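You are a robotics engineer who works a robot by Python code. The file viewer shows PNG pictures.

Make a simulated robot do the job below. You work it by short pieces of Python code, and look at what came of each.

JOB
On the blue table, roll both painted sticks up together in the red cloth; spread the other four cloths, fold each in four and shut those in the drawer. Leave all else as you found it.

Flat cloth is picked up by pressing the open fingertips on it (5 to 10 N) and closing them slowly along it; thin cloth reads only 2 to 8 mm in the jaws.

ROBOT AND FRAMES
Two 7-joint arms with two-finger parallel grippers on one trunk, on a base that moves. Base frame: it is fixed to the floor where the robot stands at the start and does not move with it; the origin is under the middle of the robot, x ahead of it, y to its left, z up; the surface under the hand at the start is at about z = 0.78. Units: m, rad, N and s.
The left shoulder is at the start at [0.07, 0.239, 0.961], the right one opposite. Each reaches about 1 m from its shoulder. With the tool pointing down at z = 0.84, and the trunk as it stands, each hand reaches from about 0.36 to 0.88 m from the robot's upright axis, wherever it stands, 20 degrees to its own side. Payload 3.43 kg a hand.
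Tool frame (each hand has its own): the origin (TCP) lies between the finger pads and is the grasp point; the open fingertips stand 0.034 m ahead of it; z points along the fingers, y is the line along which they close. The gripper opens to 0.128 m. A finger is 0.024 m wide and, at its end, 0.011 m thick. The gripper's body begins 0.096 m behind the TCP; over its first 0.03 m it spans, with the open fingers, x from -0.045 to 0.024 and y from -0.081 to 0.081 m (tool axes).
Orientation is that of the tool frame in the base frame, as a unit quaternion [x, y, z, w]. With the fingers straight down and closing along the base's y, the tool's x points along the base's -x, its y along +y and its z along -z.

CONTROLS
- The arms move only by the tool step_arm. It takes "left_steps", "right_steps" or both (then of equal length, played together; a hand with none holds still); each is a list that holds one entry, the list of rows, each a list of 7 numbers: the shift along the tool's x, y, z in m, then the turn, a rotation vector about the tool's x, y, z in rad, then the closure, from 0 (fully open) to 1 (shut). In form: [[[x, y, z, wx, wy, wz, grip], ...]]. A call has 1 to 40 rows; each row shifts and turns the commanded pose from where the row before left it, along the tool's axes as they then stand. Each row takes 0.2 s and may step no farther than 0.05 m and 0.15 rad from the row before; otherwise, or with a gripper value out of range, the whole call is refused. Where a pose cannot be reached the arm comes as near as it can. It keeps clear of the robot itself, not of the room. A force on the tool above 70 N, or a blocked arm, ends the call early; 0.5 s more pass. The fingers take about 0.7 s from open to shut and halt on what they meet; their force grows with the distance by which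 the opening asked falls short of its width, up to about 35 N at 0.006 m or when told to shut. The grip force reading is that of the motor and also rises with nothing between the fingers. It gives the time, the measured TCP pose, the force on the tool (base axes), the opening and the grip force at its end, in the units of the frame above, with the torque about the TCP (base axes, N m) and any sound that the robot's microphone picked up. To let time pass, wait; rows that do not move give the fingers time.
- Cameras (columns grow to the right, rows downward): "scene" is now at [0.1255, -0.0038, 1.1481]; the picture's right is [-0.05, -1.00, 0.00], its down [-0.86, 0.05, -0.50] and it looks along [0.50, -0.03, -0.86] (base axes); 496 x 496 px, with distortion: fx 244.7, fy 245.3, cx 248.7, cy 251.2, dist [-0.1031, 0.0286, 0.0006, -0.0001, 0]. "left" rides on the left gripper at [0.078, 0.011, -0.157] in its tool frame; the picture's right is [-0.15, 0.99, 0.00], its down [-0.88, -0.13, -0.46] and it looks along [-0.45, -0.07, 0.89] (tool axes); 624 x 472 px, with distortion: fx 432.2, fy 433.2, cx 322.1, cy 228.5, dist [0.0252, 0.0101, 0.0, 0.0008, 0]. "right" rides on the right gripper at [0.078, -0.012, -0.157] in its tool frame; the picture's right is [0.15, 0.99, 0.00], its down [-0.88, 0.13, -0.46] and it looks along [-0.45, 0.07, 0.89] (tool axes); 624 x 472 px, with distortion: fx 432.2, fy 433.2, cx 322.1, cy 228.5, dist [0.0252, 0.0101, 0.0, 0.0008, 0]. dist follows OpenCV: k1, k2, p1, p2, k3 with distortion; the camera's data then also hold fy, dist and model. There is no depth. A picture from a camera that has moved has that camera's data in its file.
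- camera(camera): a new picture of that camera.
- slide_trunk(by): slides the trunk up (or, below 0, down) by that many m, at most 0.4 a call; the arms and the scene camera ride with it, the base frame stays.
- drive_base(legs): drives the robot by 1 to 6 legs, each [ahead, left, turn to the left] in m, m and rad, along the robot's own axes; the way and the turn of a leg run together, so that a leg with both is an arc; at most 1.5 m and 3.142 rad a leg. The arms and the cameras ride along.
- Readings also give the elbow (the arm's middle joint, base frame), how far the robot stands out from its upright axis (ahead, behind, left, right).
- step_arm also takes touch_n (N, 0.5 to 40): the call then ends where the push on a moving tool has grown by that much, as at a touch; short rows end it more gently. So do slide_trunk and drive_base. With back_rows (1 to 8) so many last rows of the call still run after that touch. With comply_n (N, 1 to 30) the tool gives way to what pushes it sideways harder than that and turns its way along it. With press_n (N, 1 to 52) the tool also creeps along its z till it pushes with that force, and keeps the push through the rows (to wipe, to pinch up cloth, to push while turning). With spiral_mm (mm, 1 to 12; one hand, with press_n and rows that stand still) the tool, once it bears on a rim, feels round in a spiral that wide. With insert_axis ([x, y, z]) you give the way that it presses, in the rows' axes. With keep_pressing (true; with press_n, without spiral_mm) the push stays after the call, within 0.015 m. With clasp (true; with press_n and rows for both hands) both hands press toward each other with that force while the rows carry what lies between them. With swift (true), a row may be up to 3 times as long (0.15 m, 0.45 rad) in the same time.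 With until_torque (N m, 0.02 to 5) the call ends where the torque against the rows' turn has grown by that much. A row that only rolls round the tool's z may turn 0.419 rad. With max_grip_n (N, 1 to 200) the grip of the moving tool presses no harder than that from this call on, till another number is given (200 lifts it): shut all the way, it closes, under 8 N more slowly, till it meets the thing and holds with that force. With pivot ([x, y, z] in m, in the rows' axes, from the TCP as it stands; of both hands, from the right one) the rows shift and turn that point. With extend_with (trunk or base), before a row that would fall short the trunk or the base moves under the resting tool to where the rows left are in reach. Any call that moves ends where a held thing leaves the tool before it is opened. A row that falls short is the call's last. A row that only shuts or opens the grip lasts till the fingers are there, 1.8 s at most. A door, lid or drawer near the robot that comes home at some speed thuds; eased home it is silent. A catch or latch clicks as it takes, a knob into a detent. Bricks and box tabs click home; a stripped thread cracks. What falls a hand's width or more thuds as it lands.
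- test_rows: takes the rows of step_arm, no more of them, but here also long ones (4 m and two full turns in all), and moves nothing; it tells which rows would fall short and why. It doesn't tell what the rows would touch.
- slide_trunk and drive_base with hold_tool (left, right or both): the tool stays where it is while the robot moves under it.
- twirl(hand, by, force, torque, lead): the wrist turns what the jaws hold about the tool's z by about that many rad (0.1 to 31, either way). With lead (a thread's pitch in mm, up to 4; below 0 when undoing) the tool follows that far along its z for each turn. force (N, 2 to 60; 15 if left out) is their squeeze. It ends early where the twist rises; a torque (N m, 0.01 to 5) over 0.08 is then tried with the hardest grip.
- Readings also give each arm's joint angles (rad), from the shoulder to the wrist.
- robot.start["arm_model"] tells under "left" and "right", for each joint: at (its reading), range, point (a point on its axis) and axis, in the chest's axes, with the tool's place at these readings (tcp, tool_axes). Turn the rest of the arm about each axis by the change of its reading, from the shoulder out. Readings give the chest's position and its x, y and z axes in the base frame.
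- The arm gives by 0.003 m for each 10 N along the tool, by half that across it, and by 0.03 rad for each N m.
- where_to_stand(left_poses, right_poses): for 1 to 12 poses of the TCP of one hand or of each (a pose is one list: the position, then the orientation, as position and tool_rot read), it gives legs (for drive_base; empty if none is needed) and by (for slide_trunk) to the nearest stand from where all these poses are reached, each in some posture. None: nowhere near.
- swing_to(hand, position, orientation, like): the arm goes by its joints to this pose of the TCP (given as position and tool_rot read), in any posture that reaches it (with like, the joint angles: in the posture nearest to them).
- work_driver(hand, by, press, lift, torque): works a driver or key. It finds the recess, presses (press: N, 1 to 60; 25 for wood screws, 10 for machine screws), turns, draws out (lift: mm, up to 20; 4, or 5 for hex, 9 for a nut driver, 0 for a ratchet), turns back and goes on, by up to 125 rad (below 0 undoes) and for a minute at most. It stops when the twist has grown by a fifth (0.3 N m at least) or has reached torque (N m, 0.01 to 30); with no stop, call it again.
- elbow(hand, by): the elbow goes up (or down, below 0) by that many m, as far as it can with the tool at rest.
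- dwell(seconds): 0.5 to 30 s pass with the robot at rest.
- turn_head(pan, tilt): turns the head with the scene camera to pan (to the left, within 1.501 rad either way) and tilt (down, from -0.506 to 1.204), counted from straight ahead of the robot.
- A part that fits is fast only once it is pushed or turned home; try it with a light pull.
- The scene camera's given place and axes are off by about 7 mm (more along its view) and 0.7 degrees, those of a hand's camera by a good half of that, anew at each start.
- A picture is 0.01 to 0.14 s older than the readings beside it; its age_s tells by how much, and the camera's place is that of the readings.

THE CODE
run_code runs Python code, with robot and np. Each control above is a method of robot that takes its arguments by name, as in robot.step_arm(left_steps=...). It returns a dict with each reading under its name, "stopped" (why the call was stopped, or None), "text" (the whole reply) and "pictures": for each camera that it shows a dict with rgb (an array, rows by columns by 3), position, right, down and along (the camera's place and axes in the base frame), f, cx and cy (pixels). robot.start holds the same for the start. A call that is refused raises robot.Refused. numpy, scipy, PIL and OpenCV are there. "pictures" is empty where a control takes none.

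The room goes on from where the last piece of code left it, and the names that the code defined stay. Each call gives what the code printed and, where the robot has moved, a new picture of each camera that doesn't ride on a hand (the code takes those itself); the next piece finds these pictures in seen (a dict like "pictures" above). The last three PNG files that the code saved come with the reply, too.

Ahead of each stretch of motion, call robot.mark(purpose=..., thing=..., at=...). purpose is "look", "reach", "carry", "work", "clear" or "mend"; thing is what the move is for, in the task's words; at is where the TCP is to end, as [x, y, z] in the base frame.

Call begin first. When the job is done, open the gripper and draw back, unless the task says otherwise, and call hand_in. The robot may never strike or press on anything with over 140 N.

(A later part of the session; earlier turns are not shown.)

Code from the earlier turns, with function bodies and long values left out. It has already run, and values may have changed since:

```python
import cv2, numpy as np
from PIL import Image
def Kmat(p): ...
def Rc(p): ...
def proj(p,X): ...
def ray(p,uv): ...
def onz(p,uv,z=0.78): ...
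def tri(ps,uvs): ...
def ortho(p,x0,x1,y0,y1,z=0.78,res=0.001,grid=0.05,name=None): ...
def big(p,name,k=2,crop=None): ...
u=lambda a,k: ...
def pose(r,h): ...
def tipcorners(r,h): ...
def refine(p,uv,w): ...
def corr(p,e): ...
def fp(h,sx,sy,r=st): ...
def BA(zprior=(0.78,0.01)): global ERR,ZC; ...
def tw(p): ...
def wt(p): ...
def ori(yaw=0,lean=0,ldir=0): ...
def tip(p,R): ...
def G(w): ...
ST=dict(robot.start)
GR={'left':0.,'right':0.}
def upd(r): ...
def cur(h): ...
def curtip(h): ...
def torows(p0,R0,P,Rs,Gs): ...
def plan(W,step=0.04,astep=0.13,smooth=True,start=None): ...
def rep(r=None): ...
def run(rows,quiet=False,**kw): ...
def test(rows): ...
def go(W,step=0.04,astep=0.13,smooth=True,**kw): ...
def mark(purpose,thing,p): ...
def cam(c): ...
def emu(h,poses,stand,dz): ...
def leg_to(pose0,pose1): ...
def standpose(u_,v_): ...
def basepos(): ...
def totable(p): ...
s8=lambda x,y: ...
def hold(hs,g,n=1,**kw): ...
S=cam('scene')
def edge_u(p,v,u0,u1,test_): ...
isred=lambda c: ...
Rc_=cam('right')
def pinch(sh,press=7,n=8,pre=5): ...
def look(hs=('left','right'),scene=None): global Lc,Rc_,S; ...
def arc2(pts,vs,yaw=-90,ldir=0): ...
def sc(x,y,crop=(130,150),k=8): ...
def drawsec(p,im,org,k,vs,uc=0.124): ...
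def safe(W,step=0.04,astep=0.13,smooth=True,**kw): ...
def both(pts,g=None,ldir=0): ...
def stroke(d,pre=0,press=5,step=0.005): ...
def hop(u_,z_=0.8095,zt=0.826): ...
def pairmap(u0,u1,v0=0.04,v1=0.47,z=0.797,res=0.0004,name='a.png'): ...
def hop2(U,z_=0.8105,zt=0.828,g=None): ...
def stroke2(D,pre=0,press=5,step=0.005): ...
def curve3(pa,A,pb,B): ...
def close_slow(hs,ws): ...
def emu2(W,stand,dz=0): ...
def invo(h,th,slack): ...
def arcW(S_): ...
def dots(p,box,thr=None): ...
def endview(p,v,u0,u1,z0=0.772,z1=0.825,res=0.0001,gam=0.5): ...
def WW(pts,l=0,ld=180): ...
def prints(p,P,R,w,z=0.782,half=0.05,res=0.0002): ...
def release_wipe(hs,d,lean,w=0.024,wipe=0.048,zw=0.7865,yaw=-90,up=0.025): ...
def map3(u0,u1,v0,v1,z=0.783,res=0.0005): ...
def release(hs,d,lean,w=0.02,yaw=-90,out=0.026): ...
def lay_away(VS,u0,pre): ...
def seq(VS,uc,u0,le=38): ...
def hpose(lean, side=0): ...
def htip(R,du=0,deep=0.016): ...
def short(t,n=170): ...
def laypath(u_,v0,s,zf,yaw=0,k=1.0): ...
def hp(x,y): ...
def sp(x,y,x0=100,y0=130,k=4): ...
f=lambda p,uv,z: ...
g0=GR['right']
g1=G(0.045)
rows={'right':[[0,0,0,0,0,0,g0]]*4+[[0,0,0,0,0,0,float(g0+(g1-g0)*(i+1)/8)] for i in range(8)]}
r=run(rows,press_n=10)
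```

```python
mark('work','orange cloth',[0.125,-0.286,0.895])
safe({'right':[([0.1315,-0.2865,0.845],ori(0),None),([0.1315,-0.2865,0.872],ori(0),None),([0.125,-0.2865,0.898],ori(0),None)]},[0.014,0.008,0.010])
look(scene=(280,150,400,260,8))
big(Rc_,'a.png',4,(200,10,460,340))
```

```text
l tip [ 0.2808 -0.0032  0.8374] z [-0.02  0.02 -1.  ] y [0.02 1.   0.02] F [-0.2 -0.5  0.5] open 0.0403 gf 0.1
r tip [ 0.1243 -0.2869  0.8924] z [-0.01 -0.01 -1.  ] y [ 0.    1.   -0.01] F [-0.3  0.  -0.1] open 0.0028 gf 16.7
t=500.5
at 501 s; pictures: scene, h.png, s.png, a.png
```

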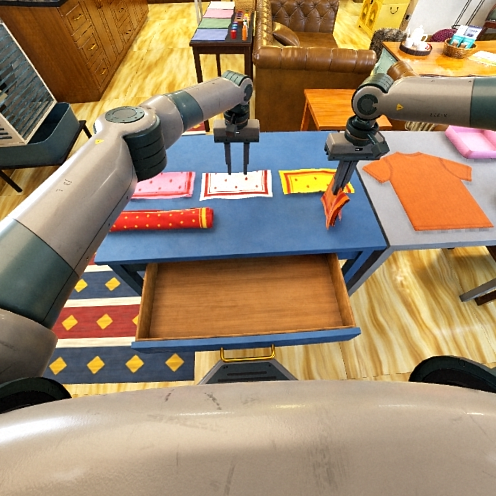

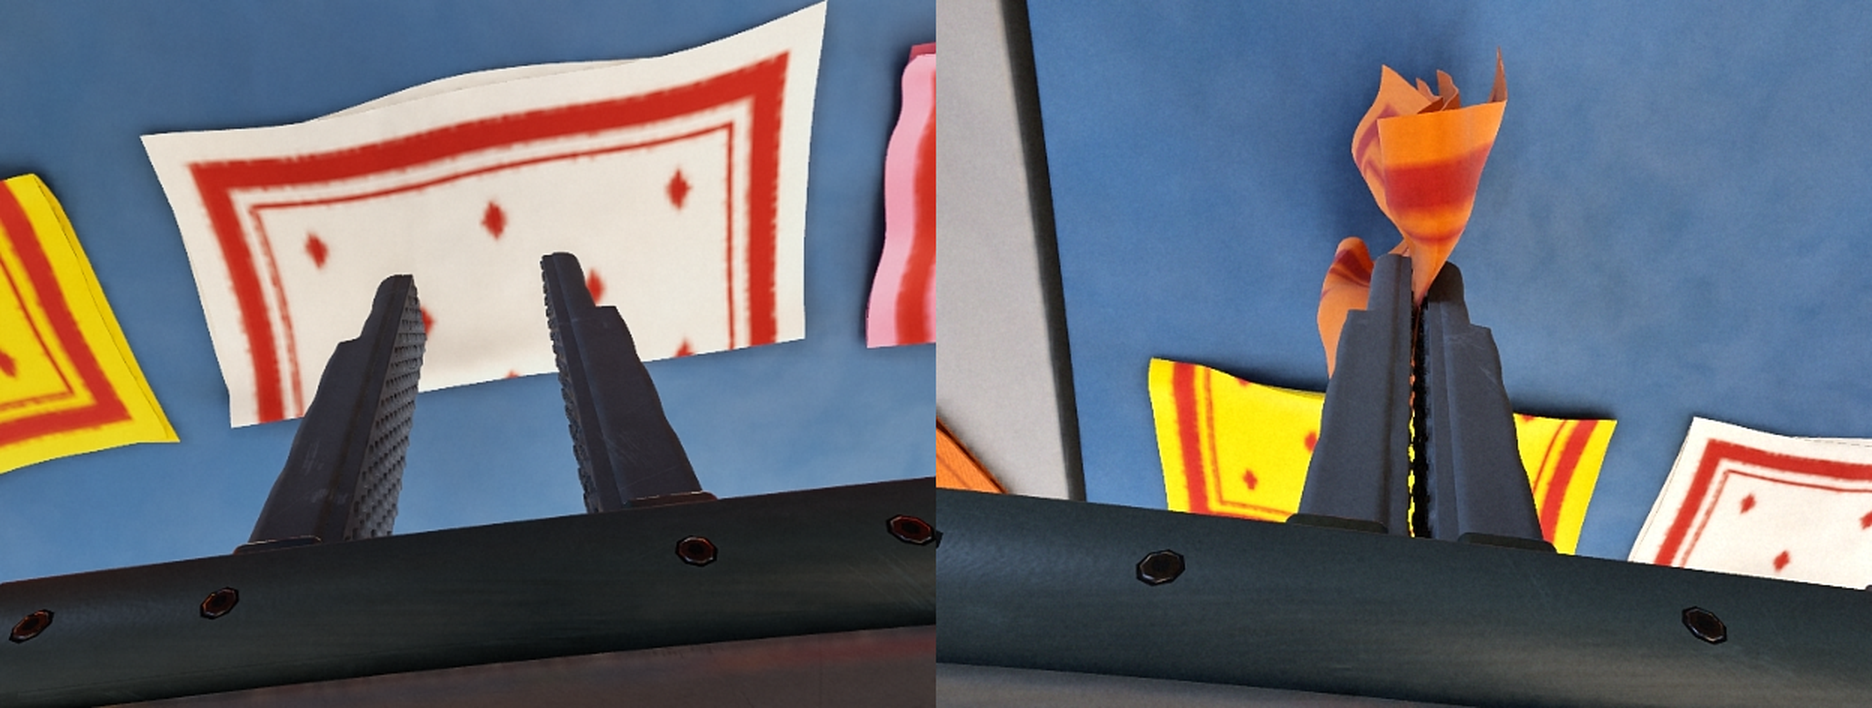

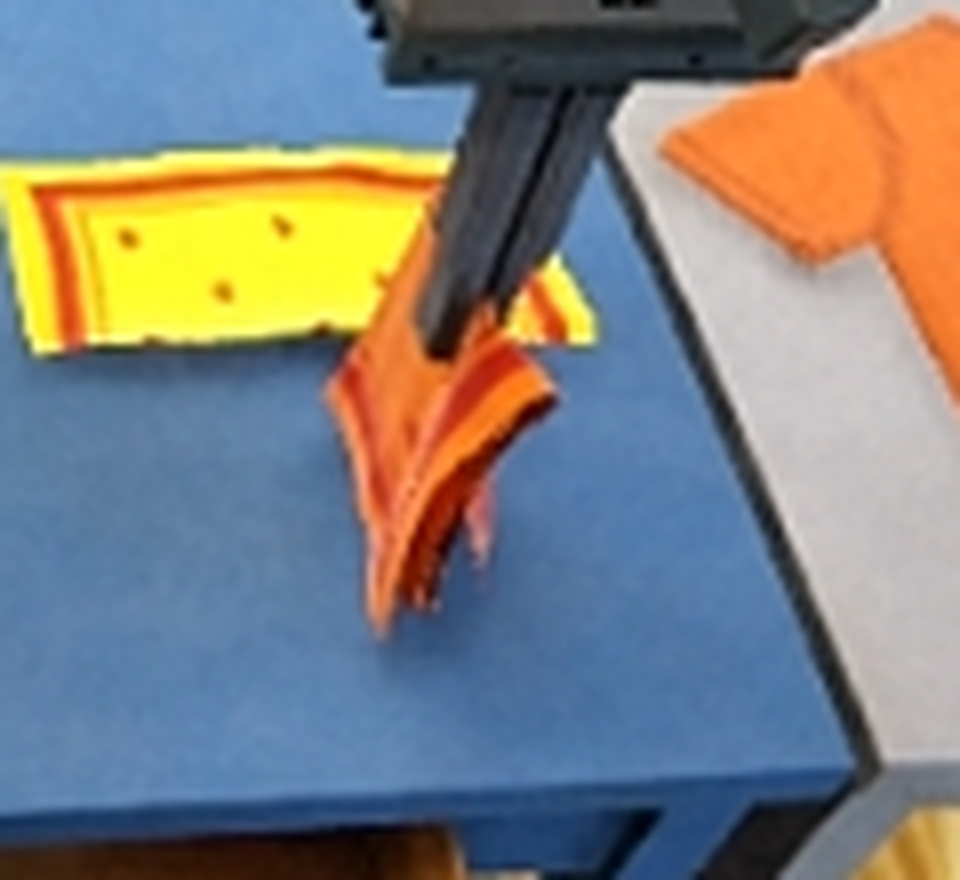

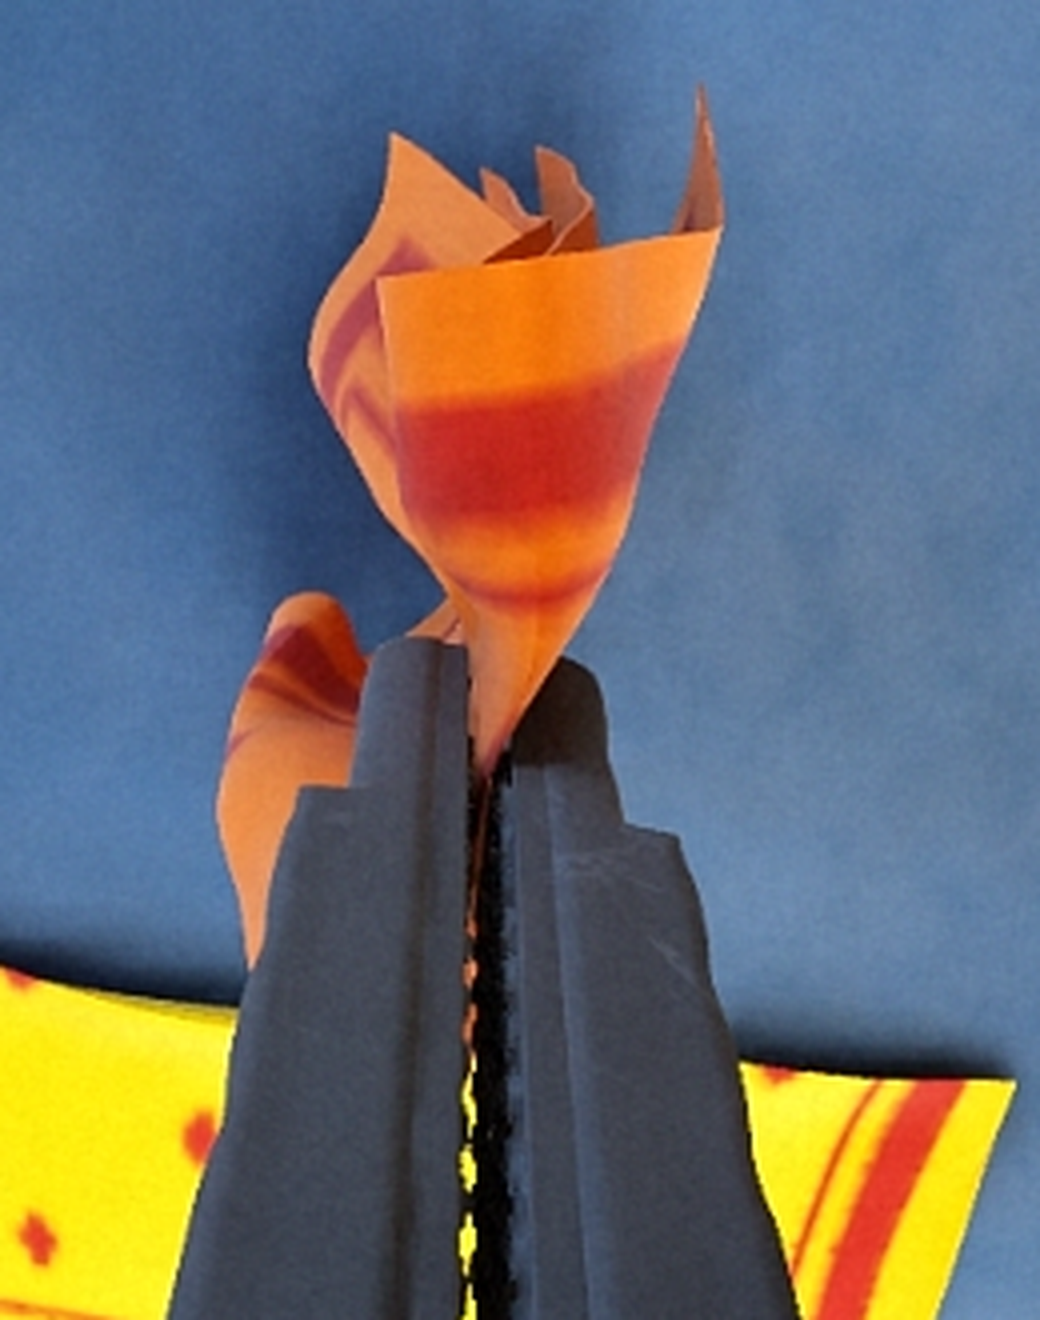

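```python
def ap(x,y,x0=200,y0=10,k=4): return ((x+0.5)/k-0.5+x0,(y+0.5)/k-0.5+y0)
for nm,a,b in [('near-bottom L',(702,85),(382,637)),('far-bottom R',(305,595),(480,567)),('near fold corner',(378,278),(555,397)),('near-bottom R outer',(392,132),(435,607)),('inner',(540,146),(415,607))]:
    X,res=tri([Rc_,S],[ap(*a),sp(*b,280,150,8)]);print(nm,np.round(X,3),np.round(res,4))
for z in (0.80,0.82,0.84): print(z,f(S,sp(328,395,280,150,8),z),f(S,sp(430,212,280,150,8),z+0.08))
im=Image.fromarray(S['rgb']).crop((312,168,362,236)).resize((1000,1360),Image.BICUBIC);im.save('s.png')
```

```text
near-bottom L [ 0.053 -0.266  0.809] [0.0015 0.0015]
far-bottom R [ 0.139 -0.329  0.756] [0.0189 0.0189]
near fold corner [ 0.072 -0.302  0.917] [0.0005 0.0005]
near-bottom R outer [ 0.071 -0.303  0.796] [0.0067 0.0067]
inner [ 0.066 -0.285  0.807] [0.0014 0.0014]
0.8 [ 0.1816 -0.2757  0.8   ] [ 0.2025 -0.3013  0.88  ]
0.82 [ 0.1635 -0.2669  0.82  ] [ 0.1808 -0.2901  0.9   ]
0.84 [ 0.1454 -0.258   0.84  ] [ 0.1592 -0.2789  0.92  ]
at 501 s; pictures: s.png
```

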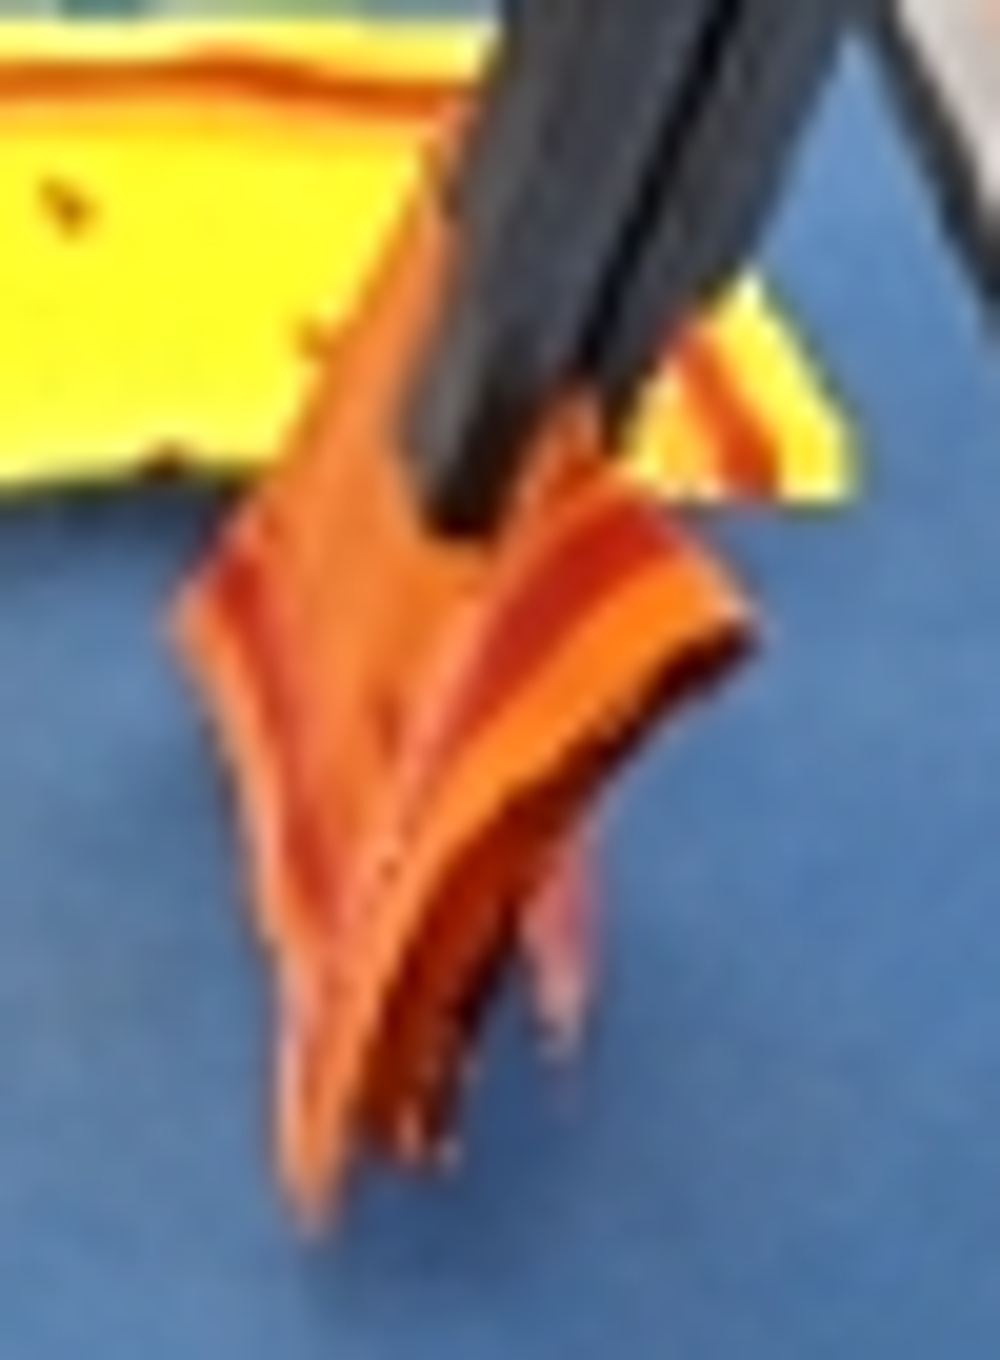

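```python
mark('carry','orange cloth',[-0.112,-0.26,0.785])
W={'right':[([0.08,-0.283,0.897],ori(0),None),([-0.06,-0.266,0.893],ori(0),None),([-0.105,-0.261,0.865],ori(0),None),([-0.112,-0.26,0.80],ori(0),None),([-0.112,-0.26,0.783],ori(0),None)]}
safe(W,[0.018,0.028,0.02,0.02,0.012])
look(scene=(270,230,380,340,9))
big(Rc_,'a.png',3,(60,0,460,340))
```

```text
l tip [ 0.2808 -0.0031  0.8373] z [-0.02  0.02 -1.  ] y [0.02 1.   0.02] F [-0.2 -0.1  0.5] open 0.0403 gf 0.0
r tip [-0.1118 -0.2599  0.7831] z [ 0.    0.01 -1.  ] y [-0.    1.    0.01] F [0.4 0.5 0.7] open 0.0028 gf 16.5
t=505.3
at 505 s; pictures: scene, h.png, s.png, a.png
```

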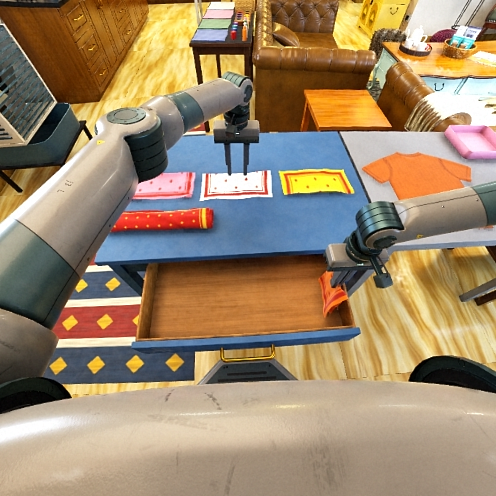

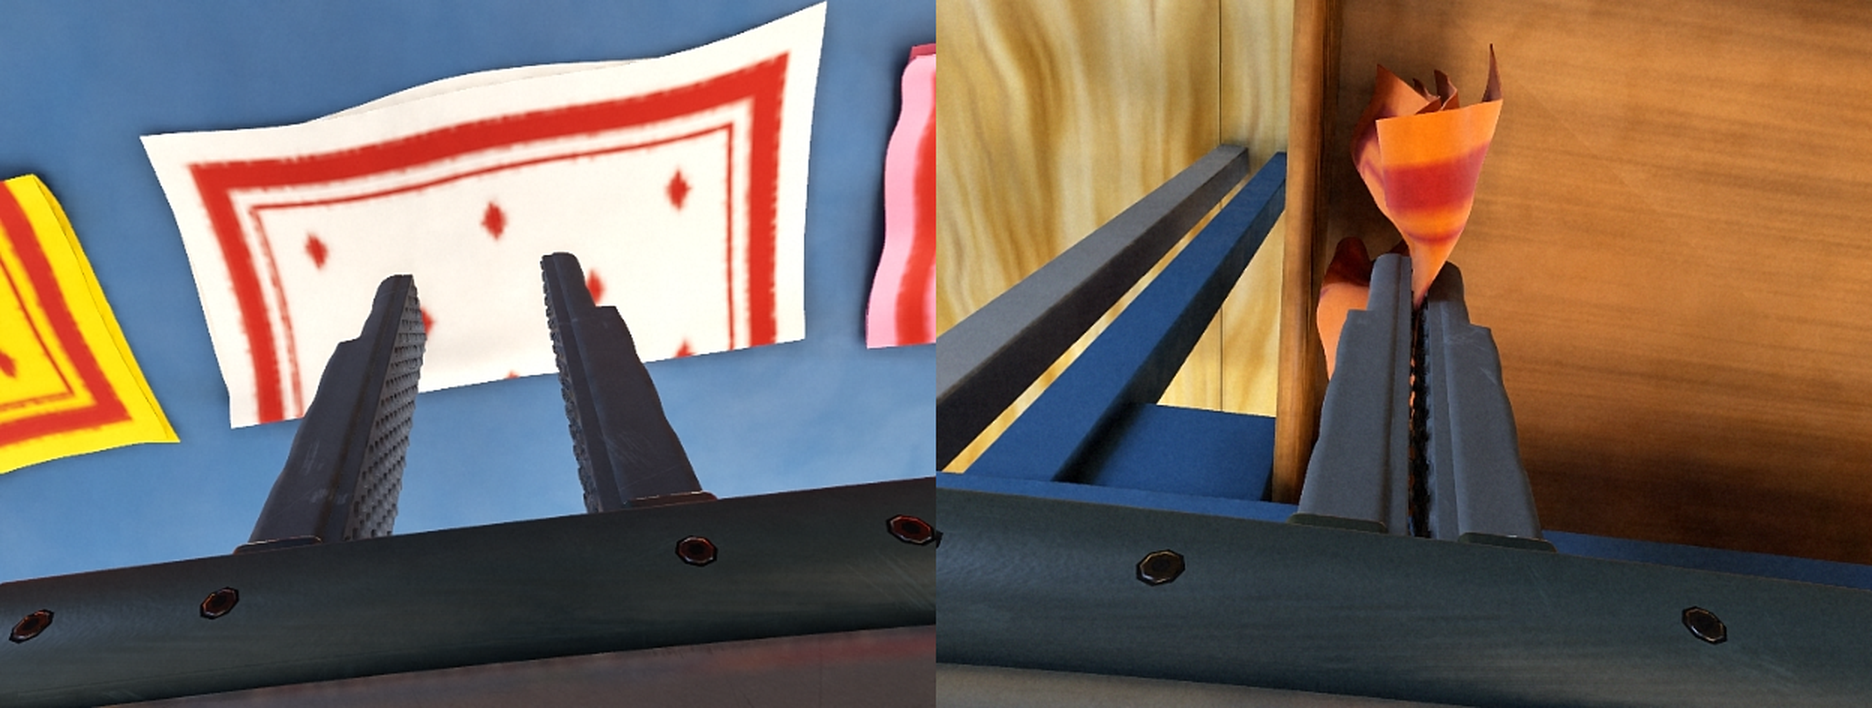

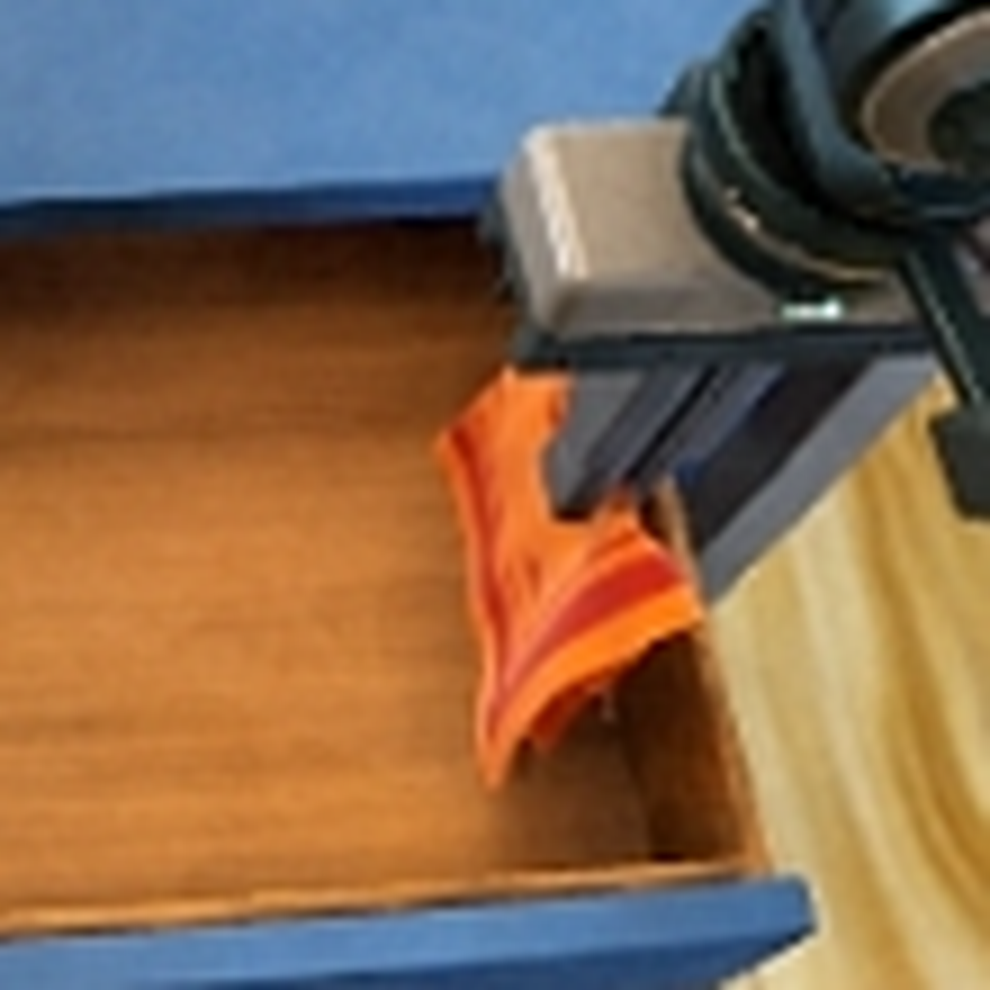

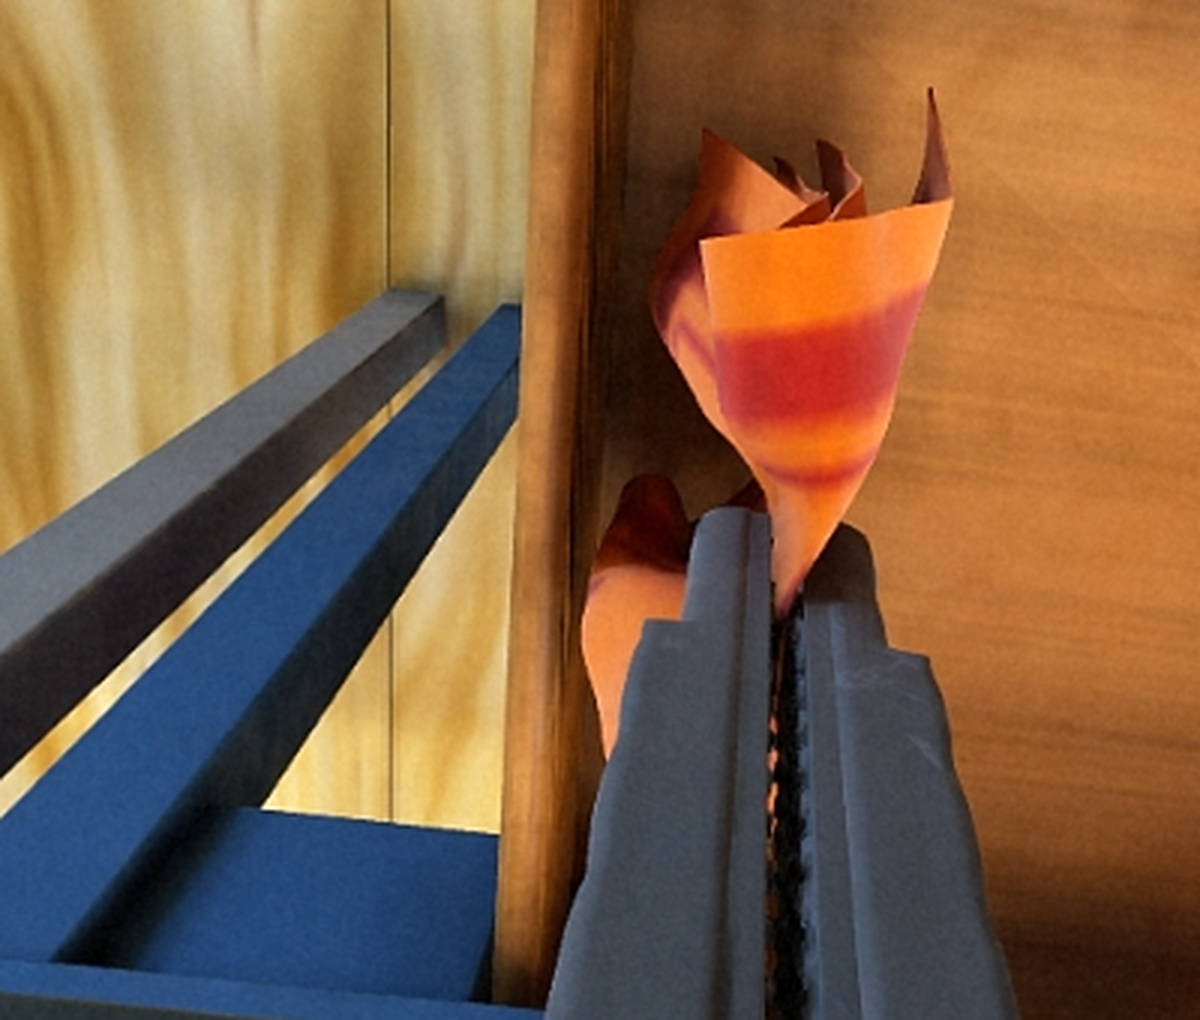

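```python
for z in (0.645,0.655,0.665,0.675):
    print(z,'hand',[f(Rc_,ap(*q,60,0,3),z)[:2] for q in [(633,40),(613,400)]],'scene',[f(S,sp(*q,270,230,9),z)[:2] for q in [(650,850),(622,705)]])
for z in (0.735,0.745):
    print(z,'top in',[f(Rc_,ap(*q,60,0,3),z)[:2] for q in [(600,40),(568,600)]],'top out',[f(Rc_,ap(*q,60,0,3),z)[:2] for q in [(536,40),(505,700)]],'scene out',[f(S,sp(*q,270,230,9),z)[:2] for q in [(772,868),(712,640)]])
for nm,a,b in [('near-bottom L',(931,88),(492,790))]:
    X,res=tri([Rc_,S],[ap(*a,60,0,3),sp(*b,270,230,9)]);print(nm,np.round(X,3),np.round(res,4))
g=np.asarray(Rc_['rgb']).astype(float)[0:170,225:300];g=np.clip((g/g.max())**0.6*255,0,255).astype(np.uint8)
Image.fromarray(g).resize((600,1360),Image.BICUBIC).save('a.png')
```

```text
0.645 hand [array([-0.1803, -0.3021]), array([-0.0992, -0.2997])] scene [array([-0.1929, -0.3087]), array([-0.1409, -0.3104])]
0.655 hand [array([-0.1805, -0.3012]), array([-0.102 , -0.2988])] scene [array([-0.1951, -0.3048]), array([-0.1438, -0.3065])]
0.665 hand [array([-0.1808, -0.3002]), array([-0.1048, -0.2979])] scene [array([-0.1974, -0.3008]), array([-0.1468, -0.3025])]
0.675 hand [array([-0.1811, -0.2992]), array([-0.1075, -0.297 ])] scene [array([-0.1996, -0.2969]), array([-0.1497, -0.2985])]
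0.735 top in [array([-0.1819, -0.2987]), array([-0.0834, -0.297 ])] top out [array([-0.1804, -0.3088]), array([-0.0594, -0.3081])] scene out [array([-0.2214, -0.3102]), array([-0.1481, -0.3092])]
0.745 top in [array([-0.1822, -0.2975]), array([-0.0879, -0.2958])] top out [array([-0.1807, -0.3072]), array([-0.0649, -0.3065])] scene out [array([-0.2235, -0.3057]), array([-0.1513, -0.3047])]
near-bottom L [-0.182 -0.24   0.697] [0.0002 0.0002]
at 505 s; pictures: a.png
```

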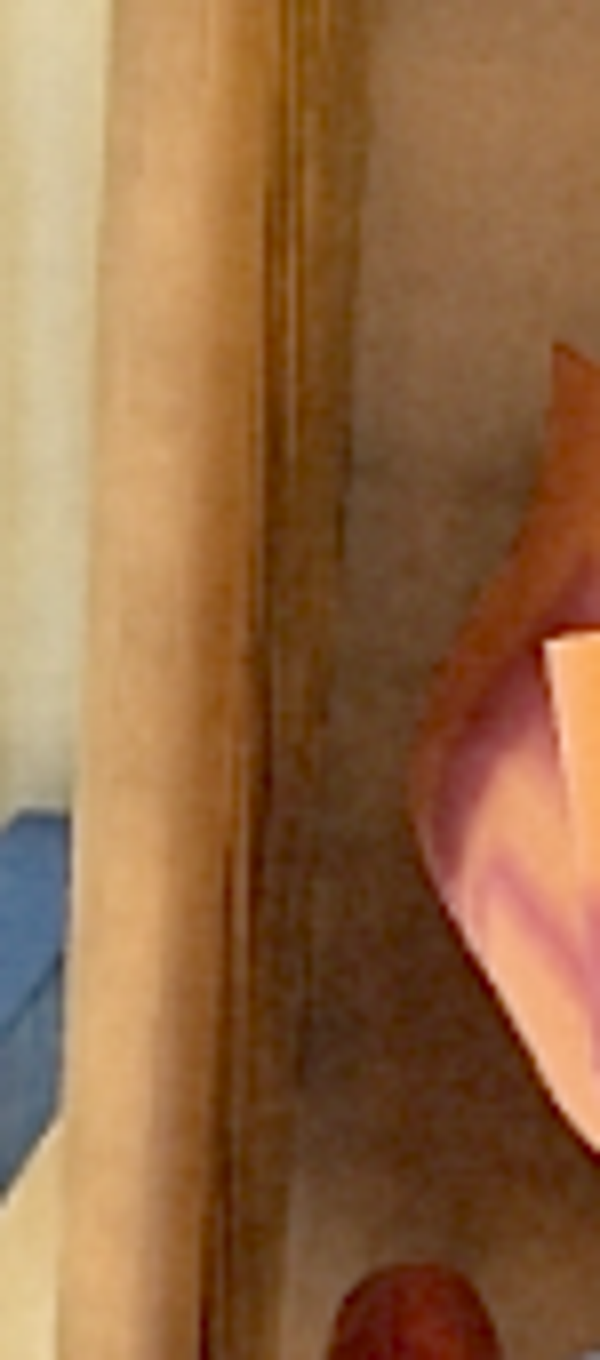

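```python
ZF=0.669
LAY2=[(0.003,0.093,4),(0.014,0.082,9),(0.032,0.072,16),(0.052,0.058,25),(0.072,0.039,35),(0.087,0.023,43),(0.096,0.016,48)]
def lp(u_,v0,s,pts,yaw=0): return [(np.array([u_,v0+s*d,ZF+z]),ori(yaw,l,90*s),None) for d,z,l in pts]
full={'right':lp(-0.112,-0.26,1,LAY2)}
print(short(test(plan(full,0.012)),300))
mark('carry','orange cloth',[-0.112,-0.164,ZF+0.016])
safe({'right':lp(-0.112,-0.26,1,LAY2[:4])},[0.012,0.009,0.012,0.013],0.07)
look(scene=(270,230,380,340,9))
big(Rc_,'a.png',3,(60,0,460,340));print(np.round(wt(ST['right_elbow']),3))
```

```text
OK
l tip [ 0.2808 -0.003   0.8373] z [-0.02  0.02 -1.  ] y [0.02 1.   0.02] F [-0.5 -0.3  0.4] open 0.0403 gf 0.1
r tip [-0.1125 -0.208   0.7274] z [-0.   -0.43 -0.9 ] y [-0.    0.9  -0.43] F [-0.4  1.4  1.5] open 0.0028 gf 16.0
t=507.8
[-0.036 -0.39   1.111]
at 508 s; pictures: scene, h.png, s.png, a.png
```

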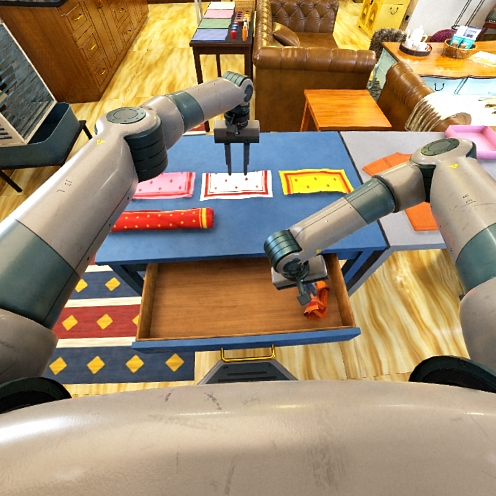

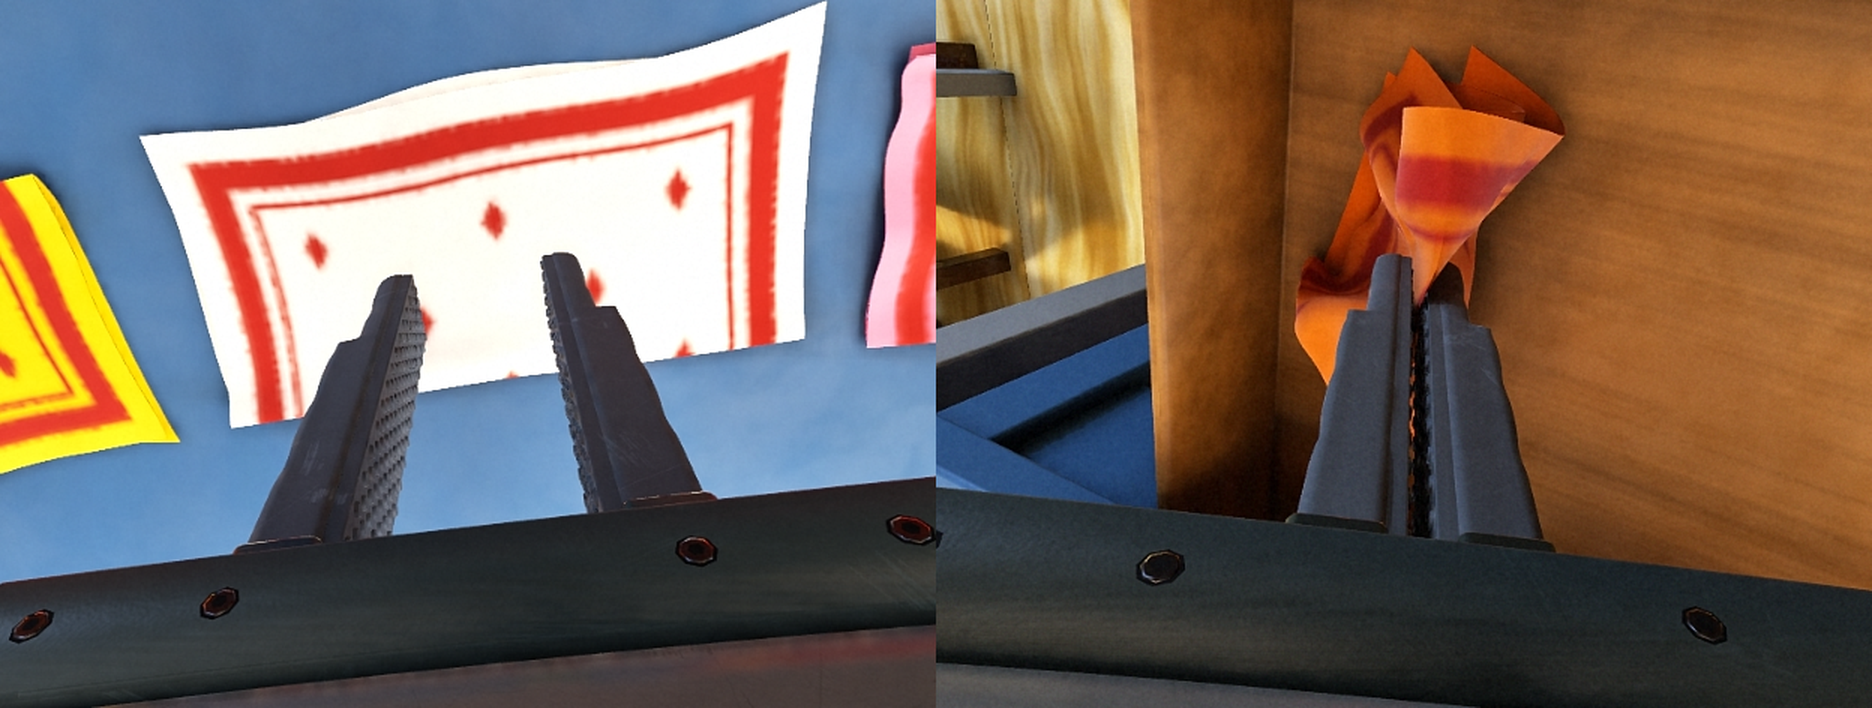

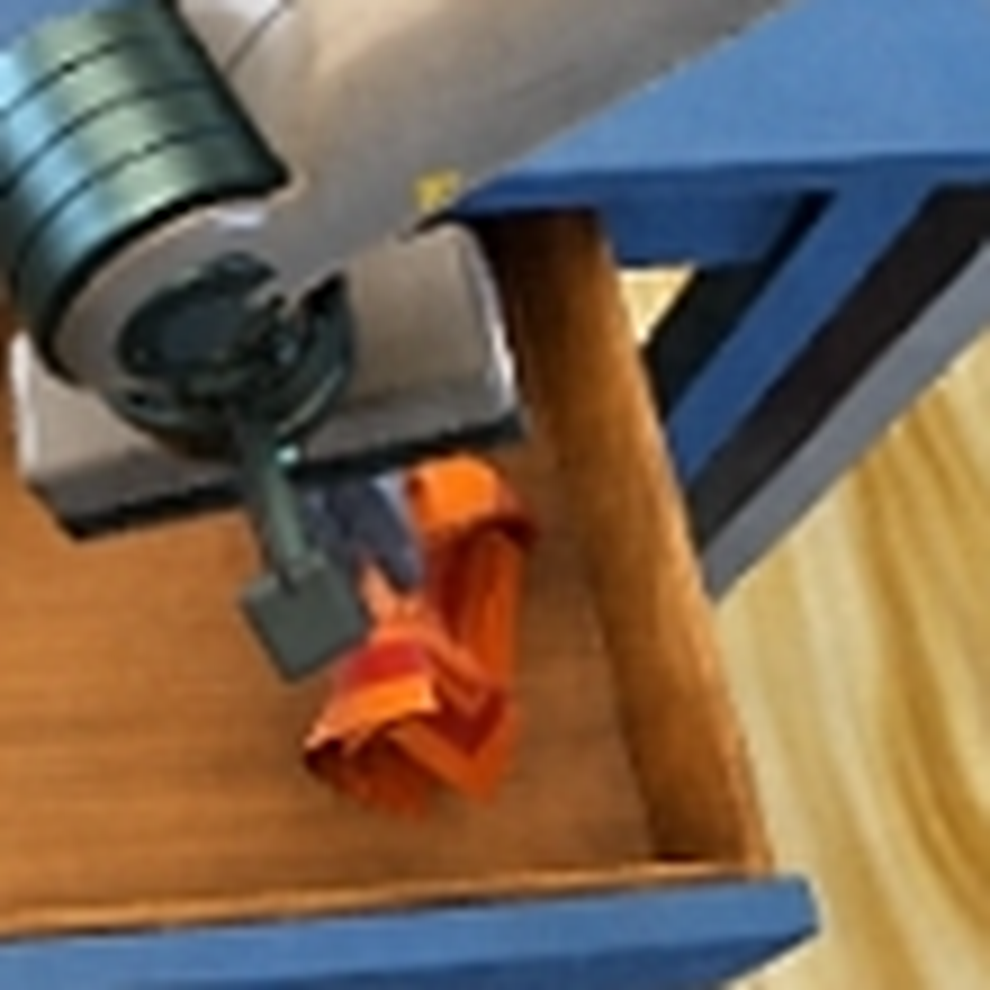

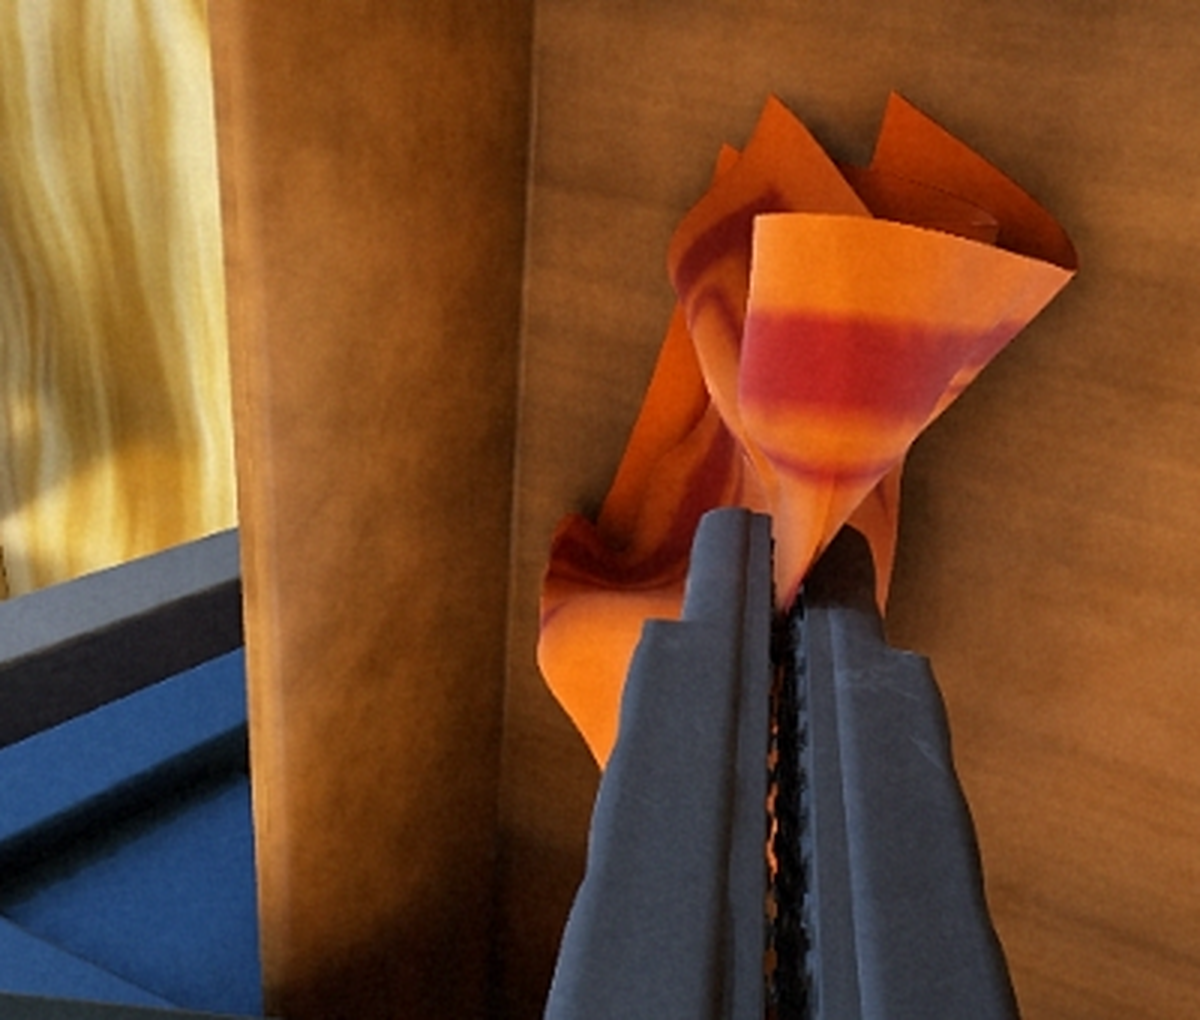

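```python
r=safe({'right':lp(-0.112,-0.26,1,LAY2[4:])},[0.013,0.012,0.008],0.07)
look(scene=(260,230,370,340,9))
big(Rc_,'a.png',3,(100,0,500,340))
```

```text
l tip [ 0.2808 -0.0024  0.8373] z [-0.02  0.02 -1.  ] y [0.02 1.   0.02] F [-0.1  0.3  0.2] open 0.0403 gf 0.1
r tip [-0.1122 -0.1645  0.685 ] z [ 0.   -0.74 -0.67] y [-0.    0.67 -0.74] F [-0.8  1.9  1.9] open 0.0028 gf 16.9
t=510.5
at 511 s; pictures: scene, h.png, s.png, a.png
```

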